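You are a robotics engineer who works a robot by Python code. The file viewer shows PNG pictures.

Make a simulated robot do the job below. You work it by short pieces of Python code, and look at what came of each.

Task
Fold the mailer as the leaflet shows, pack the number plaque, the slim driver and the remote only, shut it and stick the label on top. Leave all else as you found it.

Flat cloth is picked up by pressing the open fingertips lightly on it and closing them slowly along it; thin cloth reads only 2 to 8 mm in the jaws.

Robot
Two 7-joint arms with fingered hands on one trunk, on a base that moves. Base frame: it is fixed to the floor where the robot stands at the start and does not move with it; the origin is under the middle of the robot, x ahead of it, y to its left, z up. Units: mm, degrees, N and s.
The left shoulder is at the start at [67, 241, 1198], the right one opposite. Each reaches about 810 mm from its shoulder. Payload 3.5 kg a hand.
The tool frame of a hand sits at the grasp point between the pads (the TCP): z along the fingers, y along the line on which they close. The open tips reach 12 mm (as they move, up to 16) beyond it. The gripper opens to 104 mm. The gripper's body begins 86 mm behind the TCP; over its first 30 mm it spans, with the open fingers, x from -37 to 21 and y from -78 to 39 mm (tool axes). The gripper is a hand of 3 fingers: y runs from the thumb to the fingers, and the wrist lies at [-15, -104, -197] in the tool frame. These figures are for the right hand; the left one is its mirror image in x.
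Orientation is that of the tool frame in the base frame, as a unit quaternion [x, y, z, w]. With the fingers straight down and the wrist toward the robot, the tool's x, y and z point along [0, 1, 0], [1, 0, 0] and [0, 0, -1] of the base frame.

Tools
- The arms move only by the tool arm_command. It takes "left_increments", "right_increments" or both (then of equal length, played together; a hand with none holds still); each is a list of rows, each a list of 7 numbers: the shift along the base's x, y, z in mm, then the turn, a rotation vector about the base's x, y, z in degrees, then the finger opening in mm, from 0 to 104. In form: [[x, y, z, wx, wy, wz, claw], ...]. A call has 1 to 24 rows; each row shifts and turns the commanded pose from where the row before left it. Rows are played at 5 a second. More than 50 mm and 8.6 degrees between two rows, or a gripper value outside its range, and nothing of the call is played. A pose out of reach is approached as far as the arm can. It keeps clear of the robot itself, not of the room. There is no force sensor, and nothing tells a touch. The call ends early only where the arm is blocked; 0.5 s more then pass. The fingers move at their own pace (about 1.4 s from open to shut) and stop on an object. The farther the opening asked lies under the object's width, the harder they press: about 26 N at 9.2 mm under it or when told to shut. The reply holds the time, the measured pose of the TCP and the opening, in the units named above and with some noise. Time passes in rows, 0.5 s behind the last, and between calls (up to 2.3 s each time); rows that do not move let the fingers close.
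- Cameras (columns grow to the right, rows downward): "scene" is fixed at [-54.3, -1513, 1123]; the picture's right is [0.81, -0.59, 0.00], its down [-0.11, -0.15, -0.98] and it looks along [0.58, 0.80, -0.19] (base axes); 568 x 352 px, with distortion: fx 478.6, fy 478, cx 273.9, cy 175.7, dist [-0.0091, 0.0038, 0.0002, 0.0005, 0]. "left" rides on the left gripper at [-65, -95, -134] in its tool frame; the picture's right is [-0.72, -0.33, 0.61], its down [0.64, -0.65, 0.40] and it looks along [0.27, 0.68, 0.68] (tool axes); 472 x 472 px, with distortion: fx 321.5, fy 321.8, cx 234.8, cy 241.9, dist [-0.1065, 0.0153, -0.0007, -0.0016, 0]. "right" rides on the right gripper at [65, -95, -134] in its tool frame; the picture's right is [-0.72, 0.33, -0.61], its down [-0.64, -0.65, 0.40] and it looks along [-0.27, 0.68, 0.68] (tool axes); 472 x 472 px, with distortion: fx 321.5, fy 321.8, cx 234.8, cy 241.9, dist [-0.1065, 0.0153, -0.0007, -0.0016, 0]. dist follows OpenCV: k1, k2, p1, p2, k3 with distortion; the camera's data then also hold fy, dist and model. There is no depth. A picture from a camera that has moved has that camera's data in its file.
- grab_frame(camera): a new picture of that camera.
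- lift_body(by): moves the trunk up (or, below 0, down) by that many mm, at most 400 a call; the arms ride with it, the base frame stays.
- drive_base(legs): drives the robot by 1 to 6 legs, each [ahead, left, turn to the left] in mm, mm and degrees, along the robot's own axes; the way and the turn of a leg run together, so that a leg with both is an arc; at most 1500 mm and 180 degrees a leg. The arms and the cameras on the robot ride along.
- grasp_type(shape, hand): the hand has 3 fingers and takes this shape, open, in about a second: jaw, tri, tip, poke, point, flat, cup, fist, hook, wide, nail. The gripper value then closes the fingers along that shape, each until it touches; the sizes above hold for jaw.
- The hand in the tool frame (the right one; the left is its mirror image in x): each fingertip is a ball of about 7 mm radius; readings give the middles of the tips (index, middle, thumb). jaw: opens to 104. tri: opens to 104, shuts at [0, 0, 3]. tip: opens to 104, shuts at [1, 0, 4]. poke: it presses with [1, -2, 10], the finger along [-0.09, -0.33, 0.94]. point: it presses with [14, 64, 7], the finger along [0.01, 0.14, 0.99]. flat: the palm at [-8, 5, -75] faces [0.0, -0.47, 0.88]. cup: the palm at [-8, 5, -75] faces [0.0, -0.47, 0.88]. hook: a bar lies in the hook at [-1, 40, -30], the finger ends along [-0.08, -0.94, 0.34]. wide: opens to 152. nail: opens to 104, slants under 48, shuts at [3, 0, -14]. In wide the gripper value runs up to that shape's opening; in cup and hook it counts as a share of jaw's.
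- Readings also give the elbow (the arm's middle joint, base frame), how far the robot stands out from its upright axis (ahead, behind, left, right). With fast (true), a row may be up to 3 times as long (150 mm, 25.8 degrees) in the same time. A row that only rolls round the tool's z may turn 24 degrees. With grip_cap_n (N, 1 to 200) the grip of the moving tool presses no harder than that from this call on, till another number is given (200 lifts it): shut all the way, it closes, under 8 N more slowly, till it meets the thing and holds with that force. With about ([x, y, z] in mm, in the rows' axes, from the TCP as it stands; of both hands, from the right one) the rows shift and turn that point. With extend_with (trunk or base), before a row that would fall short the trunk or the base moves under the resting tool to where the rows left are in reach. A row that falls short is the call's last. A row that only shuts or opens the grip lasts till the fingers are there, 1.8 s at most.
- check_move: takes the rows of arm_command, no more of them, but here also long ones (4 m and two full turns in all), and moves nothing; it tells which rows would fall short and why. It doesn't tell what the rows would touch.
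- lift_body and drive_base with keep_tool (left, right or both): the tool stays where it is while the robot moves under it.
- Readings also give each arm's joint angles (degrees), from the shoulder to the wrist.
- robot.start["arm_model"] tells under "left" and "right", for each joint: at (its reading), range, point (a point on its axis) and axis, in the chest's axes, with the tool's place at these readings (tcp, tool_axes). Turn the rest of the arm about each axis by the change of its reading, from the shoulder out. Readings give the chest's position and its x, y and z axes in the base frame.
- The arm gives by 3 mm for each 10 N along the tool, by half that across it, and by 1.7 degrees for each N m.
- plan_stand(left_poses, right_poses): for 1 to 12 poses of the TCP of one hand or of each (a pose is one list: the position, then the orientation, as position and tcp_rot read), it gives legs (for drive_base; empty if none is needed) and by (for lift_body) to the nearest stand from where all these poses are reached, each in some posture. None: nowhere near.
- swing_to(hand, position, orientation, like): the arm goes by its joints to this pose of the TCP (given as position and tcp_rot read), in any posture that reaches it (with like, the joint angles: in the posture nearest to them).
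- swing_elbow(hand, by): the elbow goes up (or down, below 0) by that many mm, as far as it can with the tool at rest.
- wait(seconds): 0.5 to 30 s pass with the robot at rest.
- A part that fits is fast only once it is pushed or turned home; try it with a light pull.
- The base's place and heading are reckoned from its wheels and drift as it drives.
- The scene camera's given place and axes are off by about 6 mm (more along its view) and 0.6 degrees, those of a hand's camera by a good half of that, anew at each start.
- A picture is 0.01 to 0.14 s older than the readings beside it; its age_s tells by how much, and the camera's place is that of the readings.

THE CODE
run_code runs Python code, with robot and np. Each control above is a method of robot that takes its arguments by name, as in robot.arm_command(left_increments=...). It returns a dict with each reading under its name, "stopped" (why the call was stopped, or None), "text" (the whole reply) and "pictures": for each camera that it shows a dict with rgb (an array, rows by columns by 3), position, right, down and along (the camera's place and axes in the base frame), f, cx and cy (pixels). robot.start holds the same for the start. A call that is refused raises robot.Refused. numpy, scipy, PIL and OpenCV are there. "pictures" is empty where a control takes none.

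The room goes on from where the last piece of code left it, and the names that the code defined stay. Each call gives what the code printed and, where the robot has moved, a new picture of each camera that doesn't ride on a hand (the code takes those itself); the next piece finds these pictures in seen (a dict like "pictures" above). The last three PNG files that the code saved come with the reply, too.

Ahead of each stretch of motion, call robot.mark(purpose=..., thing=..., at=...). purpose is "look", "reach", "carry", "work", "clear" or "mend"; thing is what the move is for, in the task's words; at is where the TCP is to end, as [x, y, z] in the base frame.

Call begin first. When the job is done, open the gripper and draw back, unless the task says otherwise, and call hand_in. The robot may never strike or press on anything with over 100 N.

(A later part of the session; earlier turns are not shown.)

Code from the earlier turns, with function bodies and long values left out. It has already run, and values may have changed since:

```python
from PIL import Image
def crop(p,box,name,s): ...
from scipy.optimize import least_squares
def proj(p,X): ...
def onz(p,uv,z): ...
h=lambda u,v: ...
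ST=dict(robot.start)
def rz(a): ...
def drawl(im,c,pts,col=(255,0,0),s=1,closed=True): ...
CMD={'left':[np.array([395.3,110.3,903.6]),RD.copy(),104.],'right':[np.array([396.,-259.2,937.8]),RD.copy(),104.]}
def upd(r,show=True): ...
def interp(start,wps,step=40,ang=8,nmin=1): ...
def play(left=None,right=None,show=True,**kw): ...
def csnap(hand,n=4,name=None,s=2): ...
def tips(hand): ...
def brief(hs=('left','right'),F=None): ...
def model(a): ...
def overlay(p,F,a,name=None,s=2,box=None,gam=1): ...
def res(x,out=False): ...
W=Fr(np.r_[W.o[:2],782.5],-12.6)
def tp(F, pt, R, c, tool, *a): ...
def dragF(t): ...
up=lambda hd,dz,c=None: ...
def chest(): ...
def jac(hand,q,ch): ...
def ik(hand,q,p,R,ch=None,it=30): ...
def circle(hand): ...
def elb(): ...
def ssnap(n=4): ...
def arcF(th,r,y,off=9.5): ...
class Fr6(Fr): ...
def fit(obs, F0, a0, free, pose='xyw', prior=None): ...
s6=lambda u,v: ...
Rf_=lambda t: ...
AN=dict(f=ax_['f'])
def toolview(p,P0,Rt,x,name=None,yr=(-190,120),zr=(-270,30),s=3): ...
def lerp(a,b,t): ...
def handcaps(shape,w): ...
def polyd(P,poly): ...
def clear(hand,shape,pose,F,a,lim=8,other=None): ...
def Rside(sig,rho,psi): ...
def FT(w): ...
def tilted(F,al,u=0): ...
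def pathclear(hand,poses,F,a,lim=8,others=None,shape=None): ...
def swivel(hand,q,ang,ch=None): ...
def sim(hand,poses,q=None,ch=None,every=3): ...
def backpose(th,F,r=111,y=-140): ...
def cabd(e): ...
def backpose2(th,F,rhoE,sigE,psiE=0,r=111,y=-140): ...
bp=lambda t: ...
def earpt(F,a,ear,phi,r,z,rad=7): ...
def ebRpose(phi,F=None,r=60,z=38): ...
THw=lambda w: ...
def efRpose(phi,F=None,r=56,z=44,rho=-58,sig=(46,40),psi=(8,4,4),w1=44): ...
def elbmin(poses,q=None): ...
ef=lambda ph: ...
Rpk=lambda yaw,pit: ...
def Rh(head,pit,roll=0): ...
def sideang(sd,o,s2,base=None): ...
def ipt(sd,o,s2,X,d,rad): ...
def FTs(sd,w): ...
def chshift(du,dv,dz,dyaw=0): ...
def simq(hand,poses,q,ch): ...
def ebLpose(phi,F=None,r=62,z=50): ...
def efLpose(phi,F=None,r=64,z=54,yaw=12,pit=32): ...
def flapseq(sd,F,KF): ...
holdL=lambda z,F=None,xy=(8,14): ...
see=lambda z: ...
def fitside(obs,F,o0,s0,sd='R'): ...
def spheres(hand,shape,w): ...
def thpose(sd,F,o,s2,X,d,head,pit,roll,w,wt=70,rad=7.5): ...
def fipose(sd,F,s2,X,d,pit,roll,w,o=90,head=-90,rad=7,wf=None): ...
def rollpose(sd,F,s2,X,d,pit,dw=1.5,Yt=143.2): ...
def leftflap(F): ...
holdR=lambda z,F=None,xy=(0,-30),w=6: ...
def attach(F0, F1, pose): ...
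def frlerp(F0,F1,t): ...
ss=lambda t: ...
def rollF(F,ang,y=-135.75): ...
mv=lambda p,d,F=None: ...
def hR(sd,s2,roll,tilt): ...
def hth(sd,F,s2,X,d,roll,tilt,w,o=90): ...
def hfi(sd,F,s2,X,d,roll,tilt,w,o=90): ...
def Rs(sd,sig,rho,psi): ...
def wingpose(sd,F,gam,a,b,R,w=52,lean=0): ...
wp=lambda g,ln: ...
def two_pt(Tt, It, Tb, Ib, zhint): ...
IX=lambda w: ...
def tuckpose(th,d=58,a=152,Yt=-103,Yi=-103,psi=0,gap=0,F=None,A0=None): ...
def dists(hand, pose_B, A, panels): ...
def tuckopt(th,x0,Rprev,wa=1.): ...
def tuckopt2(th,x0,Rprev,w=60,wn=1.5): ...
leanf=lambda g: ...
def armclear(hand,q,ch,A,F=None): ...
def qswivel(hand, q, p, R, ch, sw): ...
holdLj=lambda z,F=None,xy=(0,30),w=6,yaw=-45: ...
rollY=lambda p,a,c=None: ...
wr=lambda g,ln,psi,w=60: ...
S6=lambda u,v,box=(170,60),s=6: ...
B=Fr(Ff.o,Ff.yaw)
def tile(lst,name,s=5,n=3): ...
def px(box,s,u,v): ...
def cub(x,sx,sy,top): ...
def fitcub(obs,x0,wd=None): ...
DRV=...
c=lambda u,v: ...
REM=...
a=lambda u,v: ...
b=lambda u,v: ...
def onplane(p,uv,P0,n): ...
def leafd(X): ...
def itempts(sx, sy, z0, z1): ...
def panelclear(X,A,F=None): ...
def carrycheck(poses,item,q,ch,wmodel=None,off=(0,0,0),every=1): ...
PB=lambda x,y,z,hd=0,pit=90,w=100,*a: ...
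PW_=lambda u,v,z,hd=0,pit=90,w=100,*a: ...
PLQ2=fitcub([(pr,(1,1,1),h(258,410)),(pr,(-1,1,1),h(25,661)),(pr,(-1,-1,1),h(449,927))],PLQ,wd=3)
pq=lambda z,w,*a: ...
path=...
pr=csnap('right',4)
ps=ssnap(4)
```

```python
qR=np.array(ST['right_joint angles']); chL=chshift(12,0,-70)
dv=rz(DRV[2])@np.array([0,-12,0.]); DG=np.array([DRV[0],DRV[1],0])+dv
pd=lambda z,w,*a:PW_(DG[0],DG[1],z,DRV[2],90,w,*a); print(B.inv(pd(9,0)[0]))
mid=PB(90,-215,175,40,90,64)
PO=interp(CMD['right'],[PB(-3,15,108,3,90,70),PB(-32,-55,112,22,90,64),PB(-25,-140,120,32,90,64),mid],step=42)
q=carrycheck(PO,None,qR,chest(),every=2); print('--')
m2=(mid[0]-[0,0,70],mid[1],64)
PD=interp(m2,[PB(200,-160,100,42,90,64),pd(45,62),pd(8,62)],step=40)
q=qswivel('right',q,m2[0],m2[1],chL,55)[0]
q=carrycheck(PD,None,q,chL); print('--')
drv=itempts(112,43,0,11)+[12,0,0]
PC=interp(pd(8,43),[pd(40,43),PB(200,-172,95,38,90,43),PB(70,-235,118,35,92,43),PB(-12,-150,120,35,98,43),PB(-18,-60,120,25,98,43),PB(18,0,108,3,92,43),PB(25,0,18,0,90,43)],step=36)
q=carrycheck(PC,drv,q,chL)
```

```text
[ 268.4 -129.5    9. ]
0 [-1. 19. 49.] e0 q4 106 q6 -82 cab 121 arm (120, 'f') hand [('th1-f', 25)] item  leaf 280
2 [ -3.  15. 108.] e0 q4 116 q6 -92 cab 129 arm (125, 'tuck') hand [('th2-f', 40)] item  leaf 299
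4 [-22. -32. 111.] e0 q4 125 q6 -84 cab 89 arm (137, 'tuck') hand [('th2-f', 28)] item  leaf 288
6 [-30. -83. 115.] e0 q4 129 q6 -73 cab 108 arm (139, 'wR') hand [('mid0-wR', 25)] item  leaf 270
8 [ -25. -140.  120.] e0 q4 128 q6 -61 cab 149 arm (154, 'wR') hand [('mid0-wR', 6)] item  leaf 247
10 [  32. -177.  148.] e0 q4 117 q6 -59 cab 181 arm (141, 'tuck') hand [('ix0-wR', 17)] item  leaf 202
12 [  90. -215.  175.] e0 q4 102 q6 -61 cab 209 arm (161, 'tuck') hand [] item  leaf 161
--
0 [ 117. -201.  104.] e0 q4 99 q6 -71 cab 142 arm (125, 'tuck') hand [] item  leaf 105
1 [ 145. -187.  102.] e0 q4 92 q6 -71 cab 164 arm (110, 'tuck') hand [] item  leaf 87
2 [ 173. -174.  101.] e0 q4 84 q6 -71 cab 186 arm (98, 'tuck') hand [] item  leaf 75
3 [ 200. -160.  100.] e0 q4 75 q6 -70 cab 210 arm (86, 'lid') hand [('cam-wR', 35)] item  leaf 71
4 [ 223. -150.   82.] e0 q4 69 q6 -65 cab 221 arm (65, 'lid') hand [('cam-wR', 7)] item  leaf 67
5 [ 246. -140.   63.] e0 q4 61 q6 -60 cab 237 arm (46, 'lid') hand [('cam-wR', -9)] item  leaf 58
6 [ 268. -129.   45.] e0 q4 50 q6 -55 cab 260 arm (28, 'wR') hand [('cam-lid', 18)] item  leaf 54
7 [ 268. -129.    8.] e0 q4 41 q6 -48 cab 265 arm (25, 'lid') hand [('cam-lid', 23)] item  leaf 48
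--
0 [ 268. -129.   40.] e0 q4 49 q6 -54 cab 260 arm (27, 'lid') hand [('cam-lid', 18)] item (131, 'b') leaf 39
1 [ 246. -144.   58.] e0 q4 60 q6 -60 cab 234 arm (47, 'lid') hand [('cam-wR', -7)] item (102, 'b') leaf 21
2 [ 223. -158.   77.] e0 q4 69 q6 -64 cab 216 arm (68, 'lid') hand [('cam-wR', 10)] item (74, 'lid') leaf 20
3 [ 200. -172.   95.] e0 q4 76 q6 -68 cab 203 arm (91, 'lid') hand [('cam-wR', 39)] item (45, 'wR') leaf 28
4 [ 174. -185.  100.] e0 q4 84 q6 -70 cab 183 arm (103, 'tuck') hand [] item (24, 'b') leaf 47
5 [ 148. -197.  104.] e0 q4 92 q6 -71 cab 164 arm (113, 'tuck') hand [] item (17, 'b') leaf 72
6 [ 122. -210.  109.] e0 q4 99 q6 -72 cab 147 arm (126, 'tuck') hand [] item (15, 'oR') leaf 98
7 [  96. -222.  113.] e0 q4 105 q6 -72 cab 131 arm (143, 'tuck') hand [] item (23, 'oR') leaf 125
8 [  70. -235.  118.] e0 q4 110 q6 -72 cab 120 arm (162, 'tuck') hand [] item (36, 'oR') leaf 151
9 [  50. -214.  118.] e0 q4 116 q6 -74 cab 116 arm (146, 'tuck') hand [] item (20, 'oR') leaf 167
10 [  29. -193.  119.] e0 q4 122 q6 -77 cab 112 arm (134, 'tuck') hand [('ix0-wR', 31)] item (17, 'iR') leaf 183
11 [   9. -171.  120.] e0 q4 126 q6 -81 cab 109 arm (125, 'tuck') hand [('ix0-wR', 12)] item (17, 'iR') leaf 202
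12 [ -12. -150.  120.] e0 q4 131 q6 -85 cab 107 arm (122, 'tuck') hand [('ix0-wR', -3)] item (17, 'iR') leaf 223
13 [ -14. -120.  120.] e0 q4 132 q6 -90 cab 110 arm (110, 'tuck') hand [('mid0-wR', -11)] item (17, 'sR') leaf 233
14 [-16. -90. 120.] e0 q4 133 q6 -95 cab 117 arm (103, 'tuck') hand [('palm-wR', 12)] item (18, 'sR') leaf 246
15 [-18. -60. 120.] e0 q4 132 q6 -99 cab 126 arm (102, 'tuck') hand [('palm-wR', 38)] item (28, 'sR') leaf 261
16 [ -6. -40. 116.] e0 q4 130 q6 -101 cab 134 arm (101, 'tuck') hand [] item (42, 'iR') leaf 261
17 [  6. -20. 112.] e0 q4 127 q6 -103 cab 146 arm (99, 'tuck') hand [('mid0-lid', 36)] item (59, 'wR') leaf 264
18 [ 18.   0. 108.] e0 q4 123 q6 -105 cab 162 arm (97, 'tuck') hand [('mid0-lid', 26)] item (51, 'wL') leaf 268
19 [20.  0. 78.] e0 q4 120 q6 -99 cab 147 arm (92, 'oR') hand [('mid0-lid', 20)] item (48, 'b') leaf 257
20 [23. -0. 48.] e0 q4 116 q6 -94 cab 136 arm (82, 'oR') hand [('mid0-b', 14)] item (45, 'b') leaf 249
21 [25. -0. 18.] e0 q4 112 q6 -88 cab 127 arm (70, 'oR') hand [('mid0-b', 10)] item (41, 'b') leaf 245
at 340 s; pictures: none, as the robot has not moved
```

```python
import time
MM={k:(T,np.array(P,float)) for k,(T,P) in model(AN).items() if k in('f','lid','tuck','wL','wR','b','oR','oL','iR','iL')}
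def sd_all(Xb,Rr):
    D=[]
    for k,(T,poly) in MM.items():
        q=(Xb-T[:3,3])@T[:3,:3]; D.append(np.hypot(polyd(q[:,:2],poly),q[:,2]+1.25)-1.25-Rr)
    D.append(leafd(B.p(Xb))-Rr-5); return np.array(D)
def optpath(wps,free,w,item,ch,marg=26,nseg=4,minr=275):
    wps=np.array(wps,float); N,P,Rr=spheres('right','jaw',w); P=P[::2]; Rr=Rr[::2]
    if item is not None: P=np.r_[P,item[::3]]; Rr=np.r_[Rr,np.zeros(len(item[::3]))]
    sh=B.inv(ch[0]+ch[1]@[20,-240.5,0])
    def f(x):
        Wp=wps.copy(); Wp[free]=x.reshape(-1,5); r=[]; X=[]; 
        for i in range(len(Wp)-1):
            for t in np.arange(nseg)/nseg:
                s=lerp(Wp[i],Wp[i+1],t); R=Rh(s[3],s[4]); X.append(s[:3]+P@R.T); d=np.linalg.norm(s[:3]+R@[-15,-104,-197]-sh); r+=[min(d-minr,0),max(d-570,0)]
        D=sd_all(np.concatenate(X),np.tile(Rr,len(X))).reshape(len(MM)+1,len(X),-1).min(2)
        r+=list(np.minimum(D-marg,0).ravel())
        r+=list((np.diff(Wp,axis=0)*[.06,.06,.06,.1,.2]).ravel())+list((Wp[free,4]-90)*.3)
        return np.array(r)
    s=least_squares(f,wps[free].ravel(),diff_step=None,x_scale=5,max_nfev=25); wps[free]=s.x.reshape(-1,5); print(wps.round(0).astype(int).tolist()); return wps
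t0=time.time(); dgB=B.inv(pd(9,0)[0]); hdB=DRV[2]+W.yaw-B.yaw
wc=optpath([[dgB[0],dgB[1],25,hdB,90],[262,-145,85,40,90],[200,-180,115,45,90],[70,-235,125,30,90],[-35,-160,122,25,95],[-35,-60,122,20,95],[15,0,105,0,90]],[1,2,3,4,5],43,drv,chL); print(time.time()-t0)
PC=interp(pd(8,43),[PB(*s,43) for s in wc]+[PB(25,0,18,0,90,43)],step=36)
q=qswivel('right',q,PC[0][0],PC[0][1],chL,50)[0]; q=carrycheck(PC,drv,q,chL)
```

```text
[[268, -129, 25, 21, 90], [283, -122, 129, 23, 98], [200, -186, 151, 55, 94], [84, -218, 136, 67, 91], [-43, -172, 128, 67, 89], [-34, -78, 126, 50, 91], [15, 0, 105, 0, 90]]
19.413431406021118
0 [ 268. -129.   25.] e0 q4 45 q6 -48 cab 266 arm (29, 'wR') hand [('cam-lid', 21)] item (132, 'b') leaf 44
1 [ 273. -127.   60.] e0 q4 45 q6 -55 cab 286 arm (27, 'lid') hand [('cam-lid', 25)] item (134, 'b') leaf 38
2 [ 278. -125.   95.] e0 q4 42 q6 -61 cab 310 arm (37, 'tuck') hand [('cam-lid', 30)] item (134, 'lid') leaf 37
3 [ 283. -122.  129.] e0 q4 36 q6 -65 cab 339 arm (45, 'tuck') hand [] item (133, 'lid') leaf 38
4 [ 262. -138.  135.] e0 q4 49 q6 -69 cab 309 arm (67, 'tuck') hand [('cam-lid', 26)] item (104, 'lid') leaf 31
5 [ 242. -154.  140.] e0 q4 57 q6 -72 cab 288 arm (89, 'tuck') hand [('cam-lid', 27)] item (77, 'lid') leaf 30
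6 [ 221. -170.  146.] e0 q4 63 q6 -75 cab 271 arm (111, 'tuck') hand [] item (53, 'lid') leaf 35
7 [ 200. -186.  151.] e0 q4 67 q6 -78 cab 259 arm (131, 'tuck') hand [] item (44, 'lid') leaf 47
8 [ 171. -194.  148.] e0 q4 76 q6 -78 cab 235 arm (140, 'tuck') hand [] item (25, 'lid') leaf 69
9 [ 142. -202.  144.] e0 q4 83 q6 -78 cab 212 arm (147, 'tuck') hand [] item (26, 'wR') leaf 91
10 [ 113. -210.  140.] e0 q4 90 q6 -78 cab 191 arm (155, 'tuck') hand [('ix0-lid', 36)] item (41, 'wR') leaf 115
11 [  84. -218.  136.] e0 q4 95 q6 -77 cab 172 arm (166, 'tuck') hand [('ix0-wR', 40)] item (51, 'sR') leaf 138
12 [  53. -207.  134.] e0 q4 104 q6 -74 cab 156 arm (161, 'tuck') hand [('ix0-wR', 33)] item (42, 'sR') leaf 165
13 [  21. -195.  132.] e0 q4 113 q6 -70 cab 145 arm (161, 'tuck') hand [('ix0-wR', 27)] item (34, 'oR') leaf 193
14 [ -11. -183.  130.] e0 q4 121 q6 -67 cab 140 arm (165, 'tuck') hand [('mid0-wR', 26)] item (30, 'sR') leaf 221
15 [ -43. -172.  128.] e0 q4 128 q6 -62 cab 142 arm (174, 'tuck') hand [('ix2-oR', 30)] item (28, 'sR') leaf 250
16 [ -40. -140.  127.] e0 q4 132 q6 -66 cab 127 arm (152, 'tuck') hand [('mid0-wR', 24)] item (27, 'sR') leaf 253
17 [ -37. -109.  127.] e0 q4 134 q6 -71 cab 117 arm (134, 'tuck') hand [('th2-sR', 27)] item (26, 'oR') leaf 260
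18 [-34. -78. 126.] e0 q4 135 q6 -77 cab 116 arm (122, 'tuck') hand [('th2-sR', 35)] item (26, 'sR') leaf 269
19 [-27. -67. 123.] e0 q4 136 q6 -81 cab 113 arm (119, 'tuck') hand [] item (26, 'sR') leaf 267
20 [-20. -55. 120.] e0 q4 135 q6 -85 cab 113 arm (116, 'tuck') hand [] item (27, 'f') leaf 265
21 [-13. -44. 117.] e0 q4 134 q6 -89 cab 114 arm (115, 'tuck') hand [] item (33, 'f') leaf 264
22 [ -6. -33. 114.] e0 q4 133 q6 -94 cab 118 arm (115, 'tuck') hand [] item (42, 'f') leaf 264
23 [  1. -22. 111.] e0 q4 130 q6 -98 cab 127 arm (114, 'tuck') hand [] item (54, 'f') leaf 265
24 [  8. -11. 108.] e0 q4 127 q6 -102 cab 140 arm (109, 'oR') hand [('mid0-lid', 36)] item (59, 'lid') leaf 267
25 [ 15.   0. 105.] e0 q4 124 q6 -105 cab 156 arm (97, 'oR') hand [('mid0-lid', 30)] item (53, 'wL') leaf 270
26 [18.  0. 76.] e0 q4 120 q6 -100 cab 143 arm (91, 'oR') hand [('mid0-lid', 23)] item (51, 'b') leaf 258
27 [22. -0. 47.] e0 q4 116 q6 -94 cab 133 arm (82, 'oR') hand [('mid0-b', 15)] item (46, 'b') leaf 250
28 [25. -0. 18.] e0 q4 112 q6 -88 cab 126 arm (70, 'oR') hand [('mid0-b', 10)] item (41, 'b') leaf 245
at 340 s; pictures: none, as the robot has not moved
```

```python
dv=rz(DRV[2])@np.array([0,-17,0.]); DG=np.array([DRV[0],DRV[1],0])+dv; drv=itempts(112,43,0,11)+[17,0,0]
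mid=PB(90,-222,205,62,90,64)
PO=interp(CMD['right'],[PB(-3,12,105,8,90,68),PB(-38,-75,122,42,90,64),PB(-42,-172,140,58,90,64),mid],step=44)
q=carrycheck(PO,None,qR,chest(),every=1); print('--')
m2=(mid[0]-[0,0,70],mid[1],64)
PD=interp(m2,[PB(200,-186,145,54,93,64),PB(278,-128,110,25,95,64),pd(40,64)],step=44)
q=ik('right',q,m2[0],m2[1],chL)[0]
q=carrycheck(PD+[pd(8,64)],None,q,chL)
print(simq('left',[tuple(CMD['left'])],np.array(ST['left_joint angles']),chL)[0])
```

```text
0 [-1. 16. 62.] e0 q4 109 q6 -83 cab 118 arm (128, 'tuck') hand [('th1-f', 27)] item  leaf 284
1 [ -3.  12. 105.] e0 q4 117 q6 -88 cab 122 arm (123, 'tuck') hand [('th2-f', 40)] item  leaf 299
2 [-10.  -5. 108.] e0 q4 121 q6 -85 cab 106 arm (125, 'tuck') hand [('th2-f', 36)] item  leaf 295
3 [-17. -23. 112.] e0 q4 124 q6 -81 cab 100 arm (127, 'tuck') hand [('th2-f', 34)] item  leaf 293
4 [-24. -40. 115.] e0 q4 126 q6 -76 cab 105 arm (127, 'tuck') hand [('th2-f', 32)] item  leaf 292
5 [-31. -58. 119.] e0 q4 128 q6 -71 cab 118 arm (130, 'tuck') hand [('th2-f', 32)] item  leaf 291
6 [-38. -75. 122.] e0 q4 128 q6 -66 cab 133 arm (135, 'tuck') hand [('th2-sR', 31)] item  leaf 292
7 [ -39. -107.  128.] e0 q4 128 q6 -60 cab 158 arm (143, 'tuck') hand [('mid0-wR', 28)] item  leaf 283
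8 [ -41. -140.  134.] e0 q4 126 q6 -54 cab 184 arm (158, 'tuck') hand [('mid0-wR', 18)] item  leaf 276
9 [ -42. -172.  140.] e0 q4 124 q6 -50 cab 210 arm (178, 'tuck') hand [('mid0-wR', 33)] item  leaf 273
10 [  -9. -185.  156.] e0 q4 117 q6 -55 cab 212 arm (171, 'tuck') hand [('ix0-wR', 25)] item  leaf 250
11 [  24. -197.  172.] e0 q4 110 q6 -60 cab 217 arm (171, 'tuck') hand [('ix0-wR', 29)] item  leaf 228
12 [  57. -209.  189.] e0 q4 102 q6 -65 cab 225 arm (179, 'tuck') hand [('ix0-wR', 36)] item  leaf 205
13 [  90. -222.  205.] e0 q4 92 q6 -70 cab 240 arm (194, 'tuck') hand [] item  leaf 184
--
0 [ 127. -210.  138.] e0 q4 88 q6 -71 cab 206 arm (153, 'tuck') hand [] item  leaf 120
1 [ 163. -198.  142.] e0 q4 79 q6 -72 cab 232 arm (144, 'tuck') hand [] item  leaf 93
2 [ 200. -186.  145.] e0 q4 68 q6 -72 cab 260 arm (134, 'tuck') hand [] item  leaf 70
3 [ 219. -172.  136.] e0 q4 64 q6 -69 cab 268 arm (115, 'tuck') hand [] item  leaf 62
4 [ 239. -157.  128.] e0 q4 59 q6 -66 cab 279 arm (95, 'tuck') hand [('cam-lid', 21)] item  leaf 63
5 [ 258. -142.  119.] e0 q4 53 q6 -63 cab 293 arm (74, 'tuck') hand [('cam-lid', 8)] item  leaf 62
6 [ 278. -128.  110.] e0 q4 44 q6 -60 cab 313 arm (51, 'tuck') hand [('cam-tuck', 27)] item  leaf 62
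7 [ 274. -131.   75.] e0 q4 47 q6 -54 cab 290 arm (38, 'lid') hand [('cam-lid', 23)] item  leaf 55
8 [ 270. -134.   40.] e0 q4 48 q6 -48 cab 271 arm (35, 'wR') hand [('cam-lid', 20)] item  leaf 48
9 [ 270. -134.    8.] e0 q4 40 q6 -43 cab 273 arm (32, 'lid') hand [('cam-lid', 25)] item  leaf 43
[[-122.9 -142.   171.5]]
at 340 s; pictures: none, as the robot has not moved
```

```python
PD=interp(m2,[PB(205,-190,148,55,93,64),PB(283,-128,130,25,96,64),pd(40,64)],step=44)
print([ (i,c) for i,c in enumerate([clear('right','jaw',p,B,AN,19) for p in PD]) if c])
robot.mark(purpose='reach',thing='slim driver',at=list(pd(8,0)[0]))
r=play(right=PO,show=False); elb()
if not r['stopped']:
    pl0=CMD['left'][0].copy()
    r=robot.lift_body(by=-70,keep_tool='left'); upd(r,True); elb()
    CMD['right'][0]=CMD['right'][0]-[0,0,70]; brief(F=B)
    if not r['stopped'] and np.linalg.norm(CMD['right'][0]-ST['right_position'])<6:
        r=play(right=PD); elb(); brief(('right',),F=W)
        pr=csnap('right',4); im=np.array(Image.fromarray(pr['rgb']).resize((944,944),Image.BICUBIC)); drawl(im,pr,np.array([cub(DRV,*s,1) for s in((1,1),(1,-1),(-1,-1),(-1,1))]),(255,0,0),2); Image.fromarray(im).save('r.png')
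```

```text
[]
elbows W [-144.6 -154.3  232.1] [ -65.6 -988.2  365.3]
t 344.9 stopped None base [243.1, -229.3, -12.2] chest [286.5, -241.2, 1208.3]
  left [ 724.  -159.1  850.7] err [2.  1.  2.2] rot err [-0.2 -0.1  0.2] w 6.6 elbow [470.5, 108.3, 947.4] q [19.9, 30.0, -22.4, 118.7, 33.5, -77.7, 4.0]
  right [ 667.6 -588.8  918.3] err [ -1.3   0.3 -69.2] rot err [ 0.1 -0.  -0.4] w 65.3 elbow [345.1, -729.6, 1057.7] q [44.6, 50.1, -32.4, 97.9, 82.8, -75.0, -37.7]
elbows W [-122.4 -143.9  164.9] [ -62.  -989.   275.2]
left cmd [ 75. 210.  66.] err [1.8 1.3 2.2] w 6.6 tips [[82.1, 200.3, 64.4], [91.4, 214.6, 64.0], [68.2, 217.4, 65.4]] tool [[-6.0, 10.6, 3.8], [11.0, 10.1, 4.2], [0.0, -10.6, 2.8]]
right cmd [  90. -222.  135.] err [-1.4  0.1  0.8] w 65.3 tips [[101.9, -184.0, 132.7], [116.7, -192.5, 131.7], [70.5, -257.3, 132.5]] tool [[6.4, 39.6, 3.2], [-10.7, 39.2, 4.2], [-0.9, -39.8, 3.2]]
t 347.4 stopped None base [243.1, -229.3, -12.2] chest [286.7, -241.1, 1208.2]
  left [ 723.5 -159.4  849.7] err [1.5 0.7 1.2] rot err [-0.1 -0.   0.2] w 6.6 elbow [470.5, 108.3, 947.4] q [19.9, 30.0, -22.5, 118.6, 33.4, -77.6, 3.9]
  right [ 859.3 -529.9  822.2] err [-1.4  0.8 -0.3] rot err [-0.2 -0.   0.1] w 65.3 elbow [483.9, -597.1, 1041.6] q [60.2, 15.7, -45.8, 52.1, 45.1, -52.6, -3.2]
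elbows W [-122.4 -143.9  164.9] [  44.6 -829.4  259.1]
right cmd [ 397.9 -682.4   40. ] err [-1.6  0.4 -0.3] w 65.3 tips [[429.5, -659.4, 36.5], [436.3, -675.1, 35.5], [360.6, -699.5, 36.5]] tool [[6.4, 39.6, 3.2], [-10.7, 39.2, 4.2], [-0.9, -39.8, 3.2]]
at 347 s; pictures: scene, r.png
```

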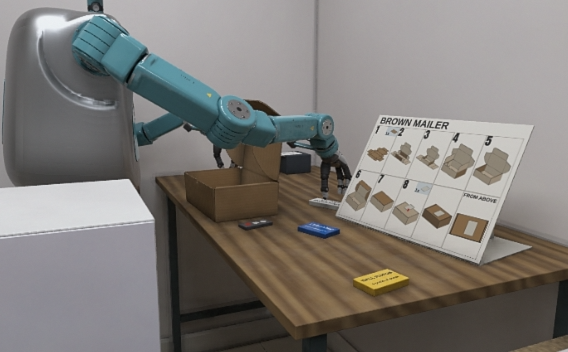

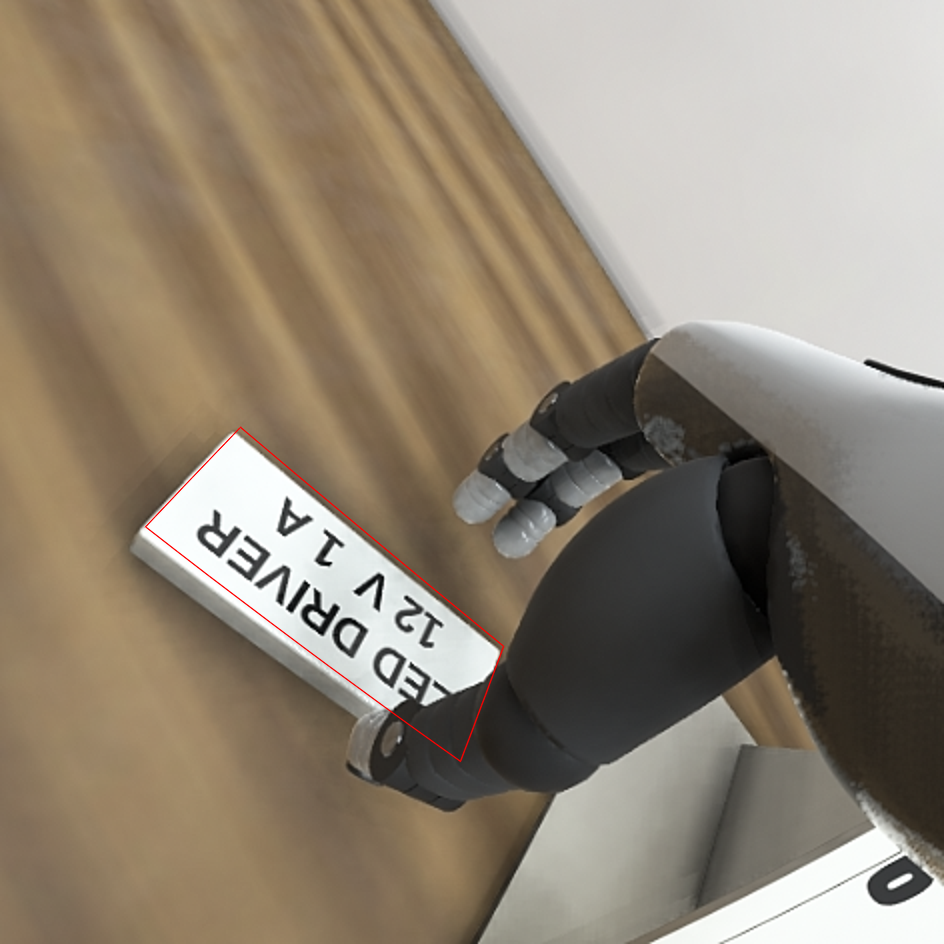

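```python
def fc(obs,x0):
    s=least_squares(lambda x:np.r_[np.concatenate([proj(o[0],cub(x,*o[1]))-o[2] for o in obs]),(x[3:]-x0[3:])*[.3,.3,.1]],x0); print(s.x.round(1),s.fun.round(1)); return s.x
DRV2=fc([(pr,(1,1,1),h(236,431)),(pr,(-1,1,1),h(139,530)),(pr,(1,-1,1),h(501,655)),(pr,(-1,1,0),h(130,549))],np.array(DRV))
dv=rz(DRV2[2])@np.array([0,-15,0.]); DG=np.array([DRV2[0],DRV2[1],0])+dv
pd=lambda z,w,*a:PW_(DG[0],DG[1],z,DRV2[2],90,w,*a)
print(clear('right','jaw',pd(7,56),B,AN,30))
r=play(right=[pd(24,60),pd(12,57),pd(7,56),pd(7,30),pd(7,30)],show=False); brief(('right',),F=W)
robot.mark(purpose='carry',thing='slim driver',at=list(B.p([20,5,18])))
r=play(right=[pd(11,30),pd(18,30),pd(28,30)]); brief(('right',),F=W)
pr=csnap('right',4,'r.png'); ps=ssnap(4); crop(ps,(290,160,370,220),'s.png',10)
```

```text
[ 386.6 -668.2   24.3   41.8  110.2   12.5] [ 0.2  0.4  0.4  0.5  0.3 -0.2 -0.8 -0.8 -0.3 -0.5  0.3]
{'th2-table': -1, 'cam-lid': 21, 'cam-wR': 23}
right cmd [ 392.8 -681.8    7. ] err [-0.   0.4  2.5] w 36.6 tips [[412.7, -666.2, 5.2], [419.9, -681.4, 5.7], [368.0, -692.9, 5.3]] tool [[5.7, 24.4, 4.4], [-11.1, 24.7, 3.9], [-0.1, -27.3, 4.1]]
t 350.5 stopped None base [243.1, -229.3, -12.2] chest [286.7, -241.2, 1208.2]
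  left [ 723.5 -159.5  849.7] err [1.5 0.6 1.2] rot err [-0.2 -0.2  0.1] w 6.6 elbow [470.5, 108.3, 947.4] q [19.9, 30.0, -22.5, 118.6, 33.4, -77.6, 3.9]
  right [ 853.7 -528.7  807.6] err [-2.2  0.3 -2.9] rot err [-0.2 -0.   0.1] w 35.1 elbow [479.5, -593.9, 1036.1] q [58.4, 15.6, -45.6, 52.2, 43.8, -51.1, -2.5]
right cmd [ 392.8 -681.8   28. ] err [-2.3 -0.1 -2.9] w 35.1 tips [[409.1, -667.1, 20.8], [417.6, -681.9, 21.2], [365.7, -693.4, 21.0]] tool [[5.9, 23.0, 4.3], [-11.1, 24.7, 3.9], [-0.1, -27.3, 4.1]]
at 350 s; pictures: scene, r.png, s.png
```

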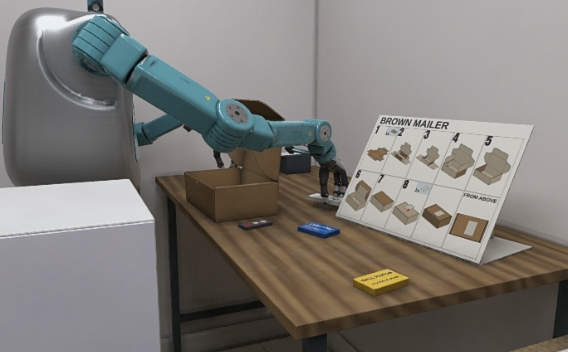

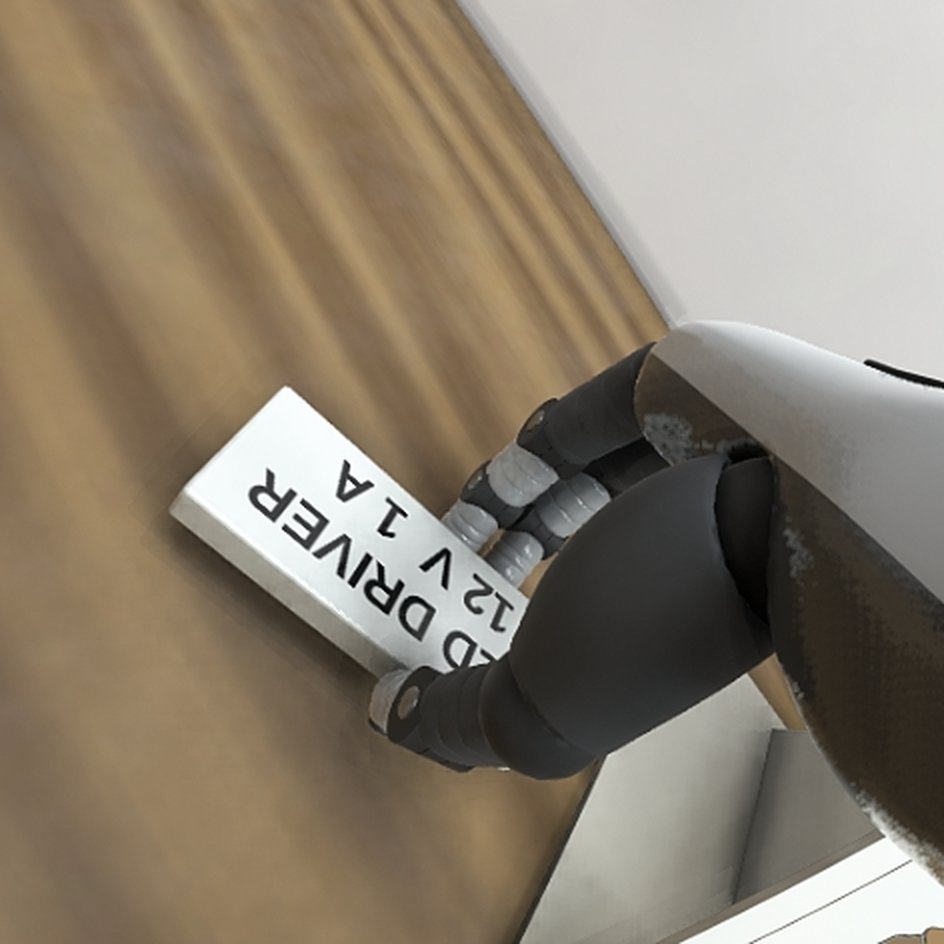

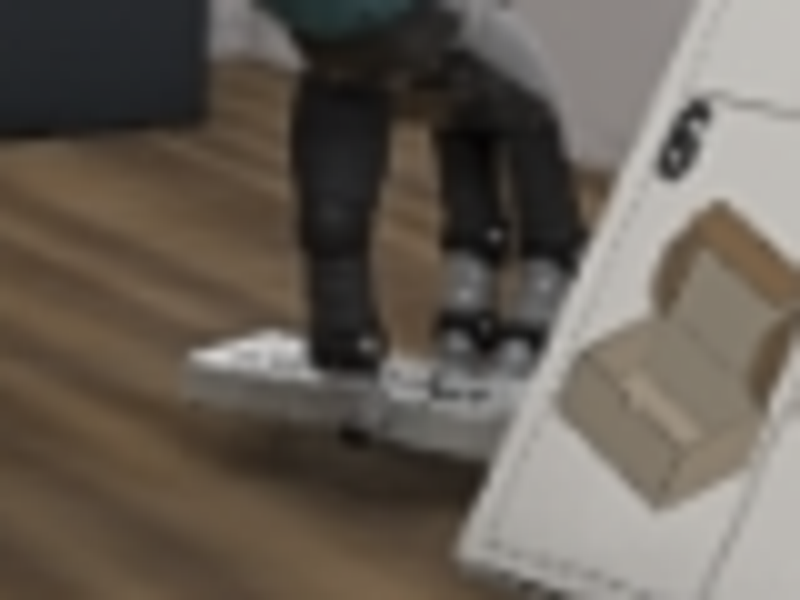

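```python
wps=[PB(281,-125,129,23,97,30),PB(200,-186,151,55,94,30),PB(84,-218,136,62,91,30),PB(-43,-172,128,62,89,30),PB(-36,-78,126,48,91,30),PB(12,-5,105,2,90,30),PB(21,-3,30,0,90,30,28)]
PC=interp(CMD['right'],wps,step=34); print(len(PC))
drv=itempts(110,42,-1,12)+[15,0,0]
print(min(panelclear(p[0]+drv@p[1].T,AN) for p in PC),min(leafd(p[0]+drv@p[1].T).min() for p in PC),[ (i,c) for i,c in enumerate([clear('right','jaw',(p[0],p[1],38),B,AN,16) for p in PC]) if c])
r=play(right=PC); brief(('right',),F=B); elb()
pr=csnap('right',4); overlay(pr,B,AN,'r.png',2); ps=ssnap(4); overlay(ps,B,AN,'s.png',6,(170,60,320,230));
```

```text
29
(23, 'lid') 32.33393128833603 [(28, {'mid0-b': 16, 'mid1-b': 16, 'ix0-b': 16, 'ix1-b': 16})]
t 357.2 stopped None base [243.1, -229.3, -12.2] chest [286.8, -241.2, 1207.9]
  left [ 723.5 -159.5  849.7] err [1.5 0.6 1.2] rot err [-0.2 -0.2  0.1] w 6.6 elbow [470.5, 108.3, 947.4] q [19.9, 30.0, -22.5, 118.6, 33.4, -77.7, 4.0]
  right [ 635.6 -363.5  811. ] err [ 0.4 -1.5 -1.5] rot err [-0.1 -0.1 -0.3] w 35.0 elbow [351.3, -563.8, 932.4] q [26.8, 16.0, -55.9, 115.3, -4.8, -91.0, 54.3]
right cmd [21. -3. 30.] err [ 0.6 -1.4 -1.5] w 35.0 tips [[44.4, 0.2, 24.3], [44.8, -15.3, 24.1], [-5.6, -4.4, 24.4]] tool [[4.7, 22.7, 4.2], [-10.8, 23.2, 4.4], [-0.1, -27.3, 4.1]]
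elbows W [-122.4 -143.9  164.9] [ -92.1 -825.8  149.9]
at 357 s; pictures: scene, r.png, s.png
```

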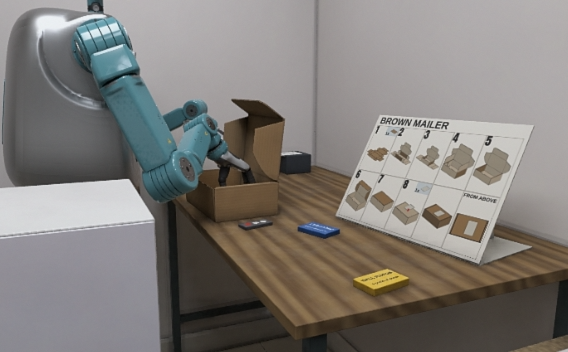

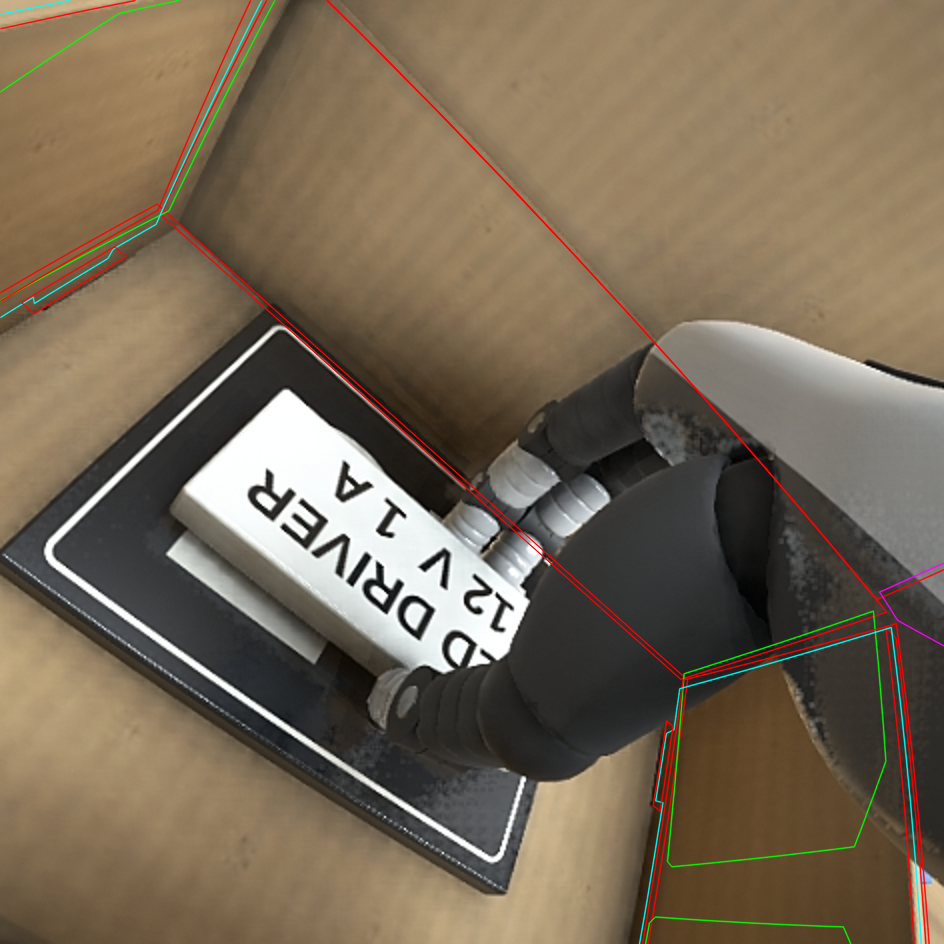

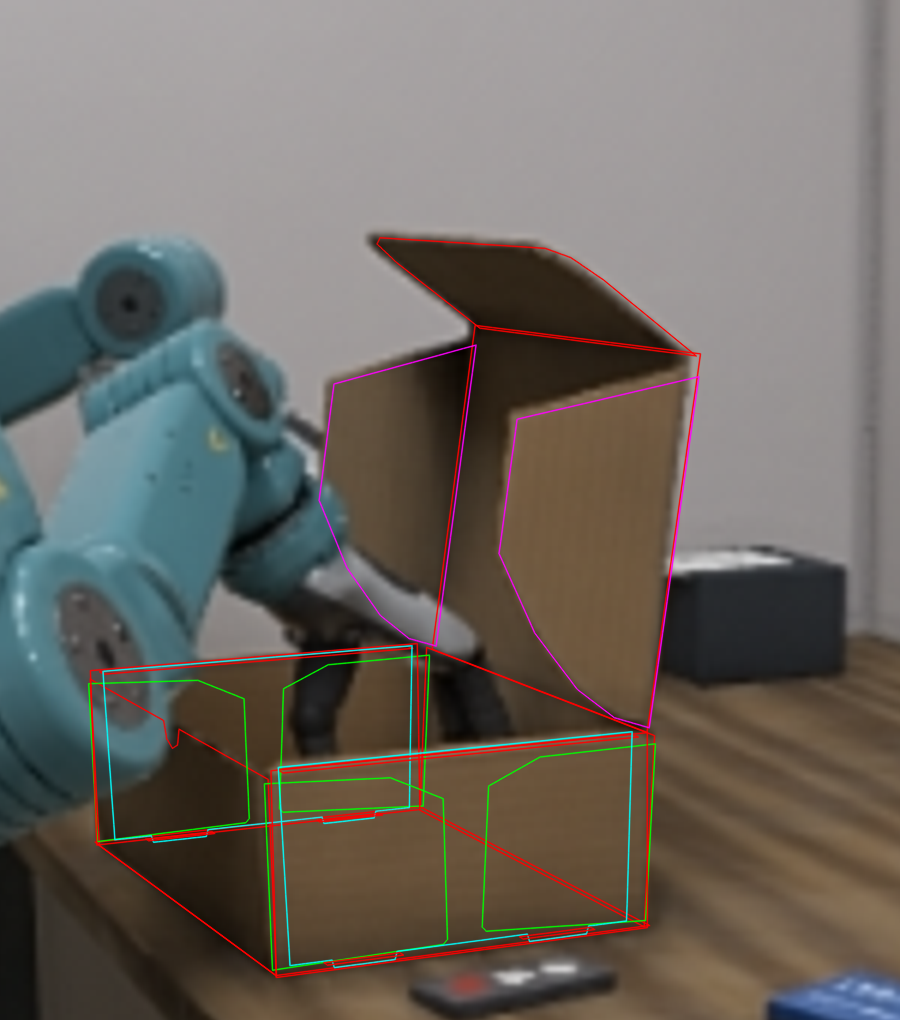

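```python
r=play(right=[PB(21,-3,24,0,90,30),PB(21,-3,21,0,90,30),PB(21,-3,21,0,90,55)],show=False); brief(('right',),F=B)
robot.mark(purpose='clear',thing='slim driver',at=list(B.p([21,-3,101])))
r=robot.lift_body(by=80,keep_tool='left'); upd(r,True); elb(); CMD['right'][0]=CMD['right'][0]+[0,0,80]; brief(F=B)
pr=csnap('right',4); overlay(pr,B,AN,'r.png',2)
prm=lambda z,w,*a:PW_(REM[0],REM[1]+1,z,REM[2],90,w,*a); print(B.inv(prm(0,0)[0]))
PRm=interp(CMD['right'],[PB(-42,-70,118,12,92,75),PB(-48,-160,120,14,92,85),PB(-25,-205,95,10,90,95),prm(35,97)],step=42)
q=carrycheck(PRm+[prm(7,97)],None,np.array(ST['right_joint angles']),chest())
```

```text
right cmd [21. -3. 21.] err [0.1 0.3 0.8] w 58.8 tips [[59.2, 2.9, 18.4], [55.3, -13.6, 17.9], [-18.3, -2.6, 18.4]] tool [[5.7, 38.1, 3.6], [-10.8, 34.2, 4.1], [0.0, -39.4, 3.2]]
t 361.1 stopped None base [243.2, -229.3, -12.2] chest [267.9, -236.7, 1287.1]
  left [ 723.3 -159.5  849.3] err [1.3 0.6 0.8] rot err [-0.2 -0.1  0.1] w 6.6 elbow [440.8, 100.9, 1021.0] q [15.1, 27.1, -25.9, 103.2, 30.9, -63.0, -2.3]
  right [ 634.2 -361.3  881.6] err [-1.   0.7 78.1] rot err [-0.1  0.1 -0.2] w 53.5 elbow [296.3, -483.4, 988.0] q [11.3, 2.6, -38.9, 110.6, -14.8, -84.2, 34.4]
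elbows W [-149.8 -157.6  238.5] [-163.3 -759.4  205.5]
left cmd [ 75. 210.  66.] err [1.2 0.8 0.8] w 6.6 tips [[81.5, 199.8, 63.0], [90.8, 214.1, 62.6], [67.5, 216.9, 64.0]] tool [[-6.0, 10.6, 3.8], [11.0, 10.1, 4.2], [0.0, -10.6, 2.8]]
right cmd [ 21.  -3. 101.] err [-1.1  0.5 -1.9] w 53.5 tips [[53.5, 3.7, 95.0], [54.1, -13.4, 95.0], [-15.4, -2.4, 95.7]] tool [[6.3, 33.6, 4.0], [-10.8, 34.2, 4.1], [-0.1, -35.3, 3.4]]
[  -7.6 -202.4    0. ]
0 [  0. -25. 107.] e0 q4 118 q6 -86 cab 124 arm (119, 'tuck') hand [] item  leaf 270
1 [-21. -48. 112.] e0 q4 124 q6 -86 cab 98 arm (136, 'tuck') hand [('th2-f', 29)] item  leaf 274
2 [-42. -70. 118.] e0 q4 130 q6 -86 cab 76 arm (153, 'tuck') hand [('th2-f', 24)] item  leaf 278
3 [ -44. -100.  119.] e0 q4 132 q6 -84 cab 65 arm (157, 'wR') hand [('mid0-wR', 15)] item  leaf 265
4 [ -46. -130.  119.] e0 q4 133 q6 -81 cab 67 arm (165, 'wR') hand [('mid2-sR', 18)] item  leaf 255
5 [ -48. -160.  120.] e0 q4 133 q6 -78 cab 80 arm (177, 'wR') hand [('ix2-oR', 20)] item  leaf 247
6 [ -36. -182.  108.] e0 q4 129 q6 -73 cab 85 arm (175, 'wR') hand [('ix2-oR', 27)] item  leaf 225
7 [ -25. -205.   95.] e0 q4 125 q6 -68 cab 88 arm (176, 'wR') hand [] item  leaf 205
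8 [ -16. -204.   65.] e0 q4 119 q6 -63 cab 80 arm (160, 'wR') hand [] item  leaf 185
9 [  -8. -202.   35.] e0 q4 113 q6 -59 cab 72 arm (135, 'oR') hand [] item  leaf 168
10 [  -8. -202.    7.] e0 q4 107 q6 -54 cab 69 arm (113, 'oR') hand [] item  leaf 165
at 361 s; pictures: scene, r.png
```

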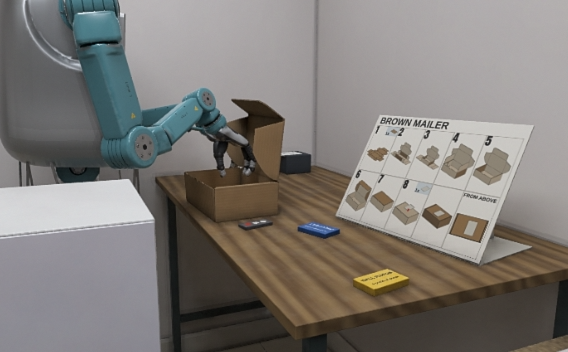

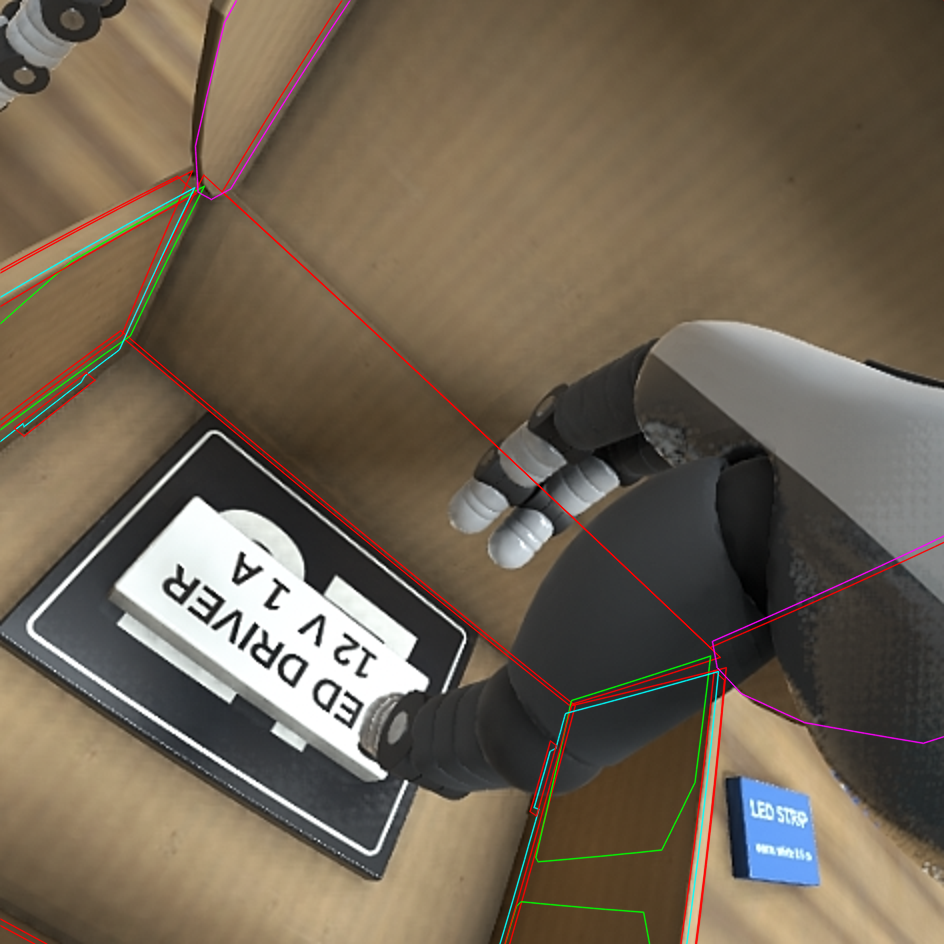

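```python
robot.mark(purpose='reach',thing='remote',at=list(prm(7,0)[0]))
r=robot.swing_elbow(hand='right',by=45); upd(r,False); elb()
PRm=interp(CMD['right'],[PB(-46,-70,118,14,92,70),PB(-50,-160,120,16,92,82),PB(-25,-205,95,10,90,95),prm(35,97)],step=42)
E,e,Q=simq('right',PRm+[prm(7,97)],np.array(ST['right_joint angles']),None); print([round(cabd(x)) for x in E])
if min(cabd(x) for x in E)>85:
    r=play(right=PRm); elb(); brief(('right',),F=W)
    pr=csnap('right',4); im=np.array(Image.fromarray(pr['rgb']).resize((944,944),Image.BICUBIC)); drawl(im,pr,np.array([cub(REM,*s,1) for s in((1,1),(1,-1),(-1,-1),(-1,1))]),(255,0,0),2); Image.fromarray(im).save('r.png')
```

```text
elbows W [-149.8 -157.6  238.5] [ -81.8 -835.4  247. ]
[133, 127, 132, 143, 160, 182, 186, 189, 171, 153, 141]
t 364.6 stopped None base [243.1, -229.3, -12.2] chest [266.6, -237.6, 1285.8]
  left [ 723.4 -159.4  849.8] err [1.4 0.7 1.3] rot err [-0.2 -0.2  0.1] w 6.6 elbow [442.2, 100.0, 1020.9] q [15.1, 27.1, -25.9, 103.4, 30.9, -63.1, -2.2]
  right [ 570.7 -552.6  815.7] err [-5.   1.8 -1.8] rot err [ 0.2 -0.2  0.3] w 96.6 elbow [245.4, -714.7, 1100.0] q [17.2, 53.9, -53.4, 112.9, 12.2, -50.2, 53.6]
elbows W [-148.2 -158.2  238.4] [-162.5 -996.2  317.5]
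right cmd [ 124.8 -767.7   35. ] err [-5.2  0.7 -1.8] w 96.6 tips [[171.5, -750.1, 29.3], [175.8, -768.2, 29.1], [64.7, -777.5, 30.6]] tool [[6.6, 54.2, 4.1], [-12.0, 54.9, 4.2], [0.3, -55.9, 2.4]]
at 365 s; pictures: scene, r.png
```

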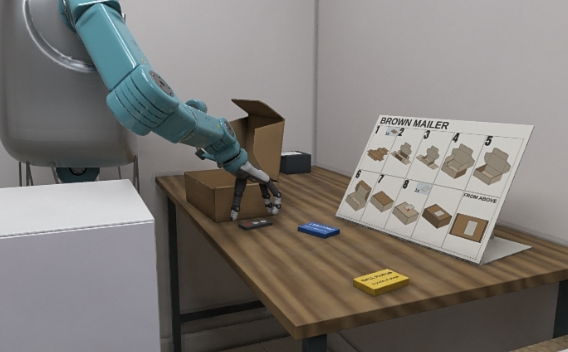

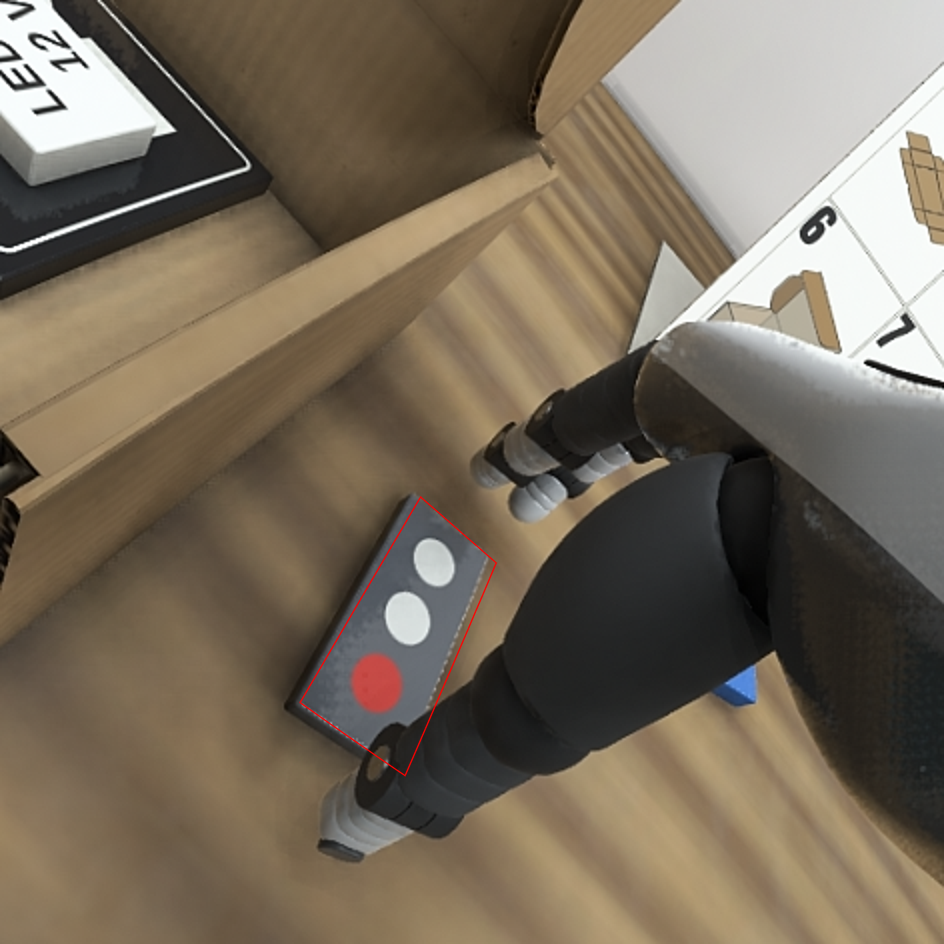

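```python
REM2=fc([(pr,(1,1,1),h(416,493)),(pr,(1,-1,1),h(490,560)),(pr,(-1,1,1),h(296,702)),(pr,(0,0,1),h(408,618)),(pr,(-1,1,0),h(285,708))],np.array(REM))
prm=lambda z,w,*a:PW_(REM2[0]+1,REM2[1]+1.2,z,REM2[2],90,w,*a)
r=play(right=[prm(22,97),prm(12,94),prm(6.5,93)],show=False); brief(('right',),F=W)
t=W.inv(tips('right')); loc=(t-[REM2[0],REM2[1],0])@rz(REM2[2]); print(loc.round(1))
if loc[:2,0].min()>44 and loc[2,0]<-45 and t[:,2].max()<7.5:
    r=play(right=[prm(6.5,64),prm(6.5,64)],show=False); brief(('right',),F=W)
    robot.mark(purpose='carry',thing='remote',at=list(B.p([0,-86,10])))
    r=play(right=[prm(10,64),prm(17,64),prm(26,64)]); brief(('right',),F=W)
pr=csnap('right',4,'r.png'); ps=ssnap(4); crop(ps,(215,185,295,245),'s.png',10)
```

```text
[ 125.1 -767.6   11.6   79.7   35.3    7.4] [-0.3  0.5  0.3 -0.9  0.1  0.2  0.2  0.8 -0.3 -0.6  0.2 -0.1 -0.1]
right cmd [ 126.1 -766.4    6.5] err [-0.9 -0.1  1.4] w 94.8 tips [[176.8, -750.1, 4.5], [178.0, -766.7, 4.1], [72.6, -778.3, 4.4]] tool [[5.8, 53.8, 4.0], [-10.7, 51.7, 4.4], [-1.1, -53.9, 2.9]]
[[ 54.1   6.7   4.5]
 [ 52.   -9.8   4.1]
 [-53.6   0.    4.4]]
right cmd [ 126.1 -766.4    6.5] err [-1.2  0.2  1.9] w 75.9 tips [[166.6, -751.6, 3.8], [170.6, -768.7, 5.4], [80.1, -774.9, 5.4]] tool [[6.0, 43.7, 5.1], [-11.6, 44.2, 3.5], [0.3, -45.7, 2.5]]
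t 367.7 stopped None base [243.1, -229.3, -12.2] chest [266.7, -237.6, 1285.8]
  left [ 723.4 -159.4  849.8] err [1.4 0.7 1.3] rot err [-0.2 -0.2  0.2] w 6.6 elbow [442.2, 100.0, 1020.9] q [15.1, 27.1, -25.9, 103.4, 30.9, -63.1, -2.2]
  right [ 576.1 -550.5  808. ] err [-1.1  2.9 -0.5] rot err [ 0.   0.  -0.1] w 74.3 elbow [247.6, -708.2, 1094.5] q [17.5, 52.4, -53.4, 110.7, 12.2, -49.3, 52.3]
right cmd [ 126.1 -766.4   26. ] err [-1.7  2.5 -0.5] w 74.3 tips [[166.8, -749.0, 21.0], [169.9, -765.3, 20.7], [80.4, -773.5, 22.8]] tool [[6.1, 44.5, 4.5], [-10.5, 44.3, 4.8], [-0.7, -45.0, 2.7]]
at 368 s; pictures: scene, r.png, s.png
```

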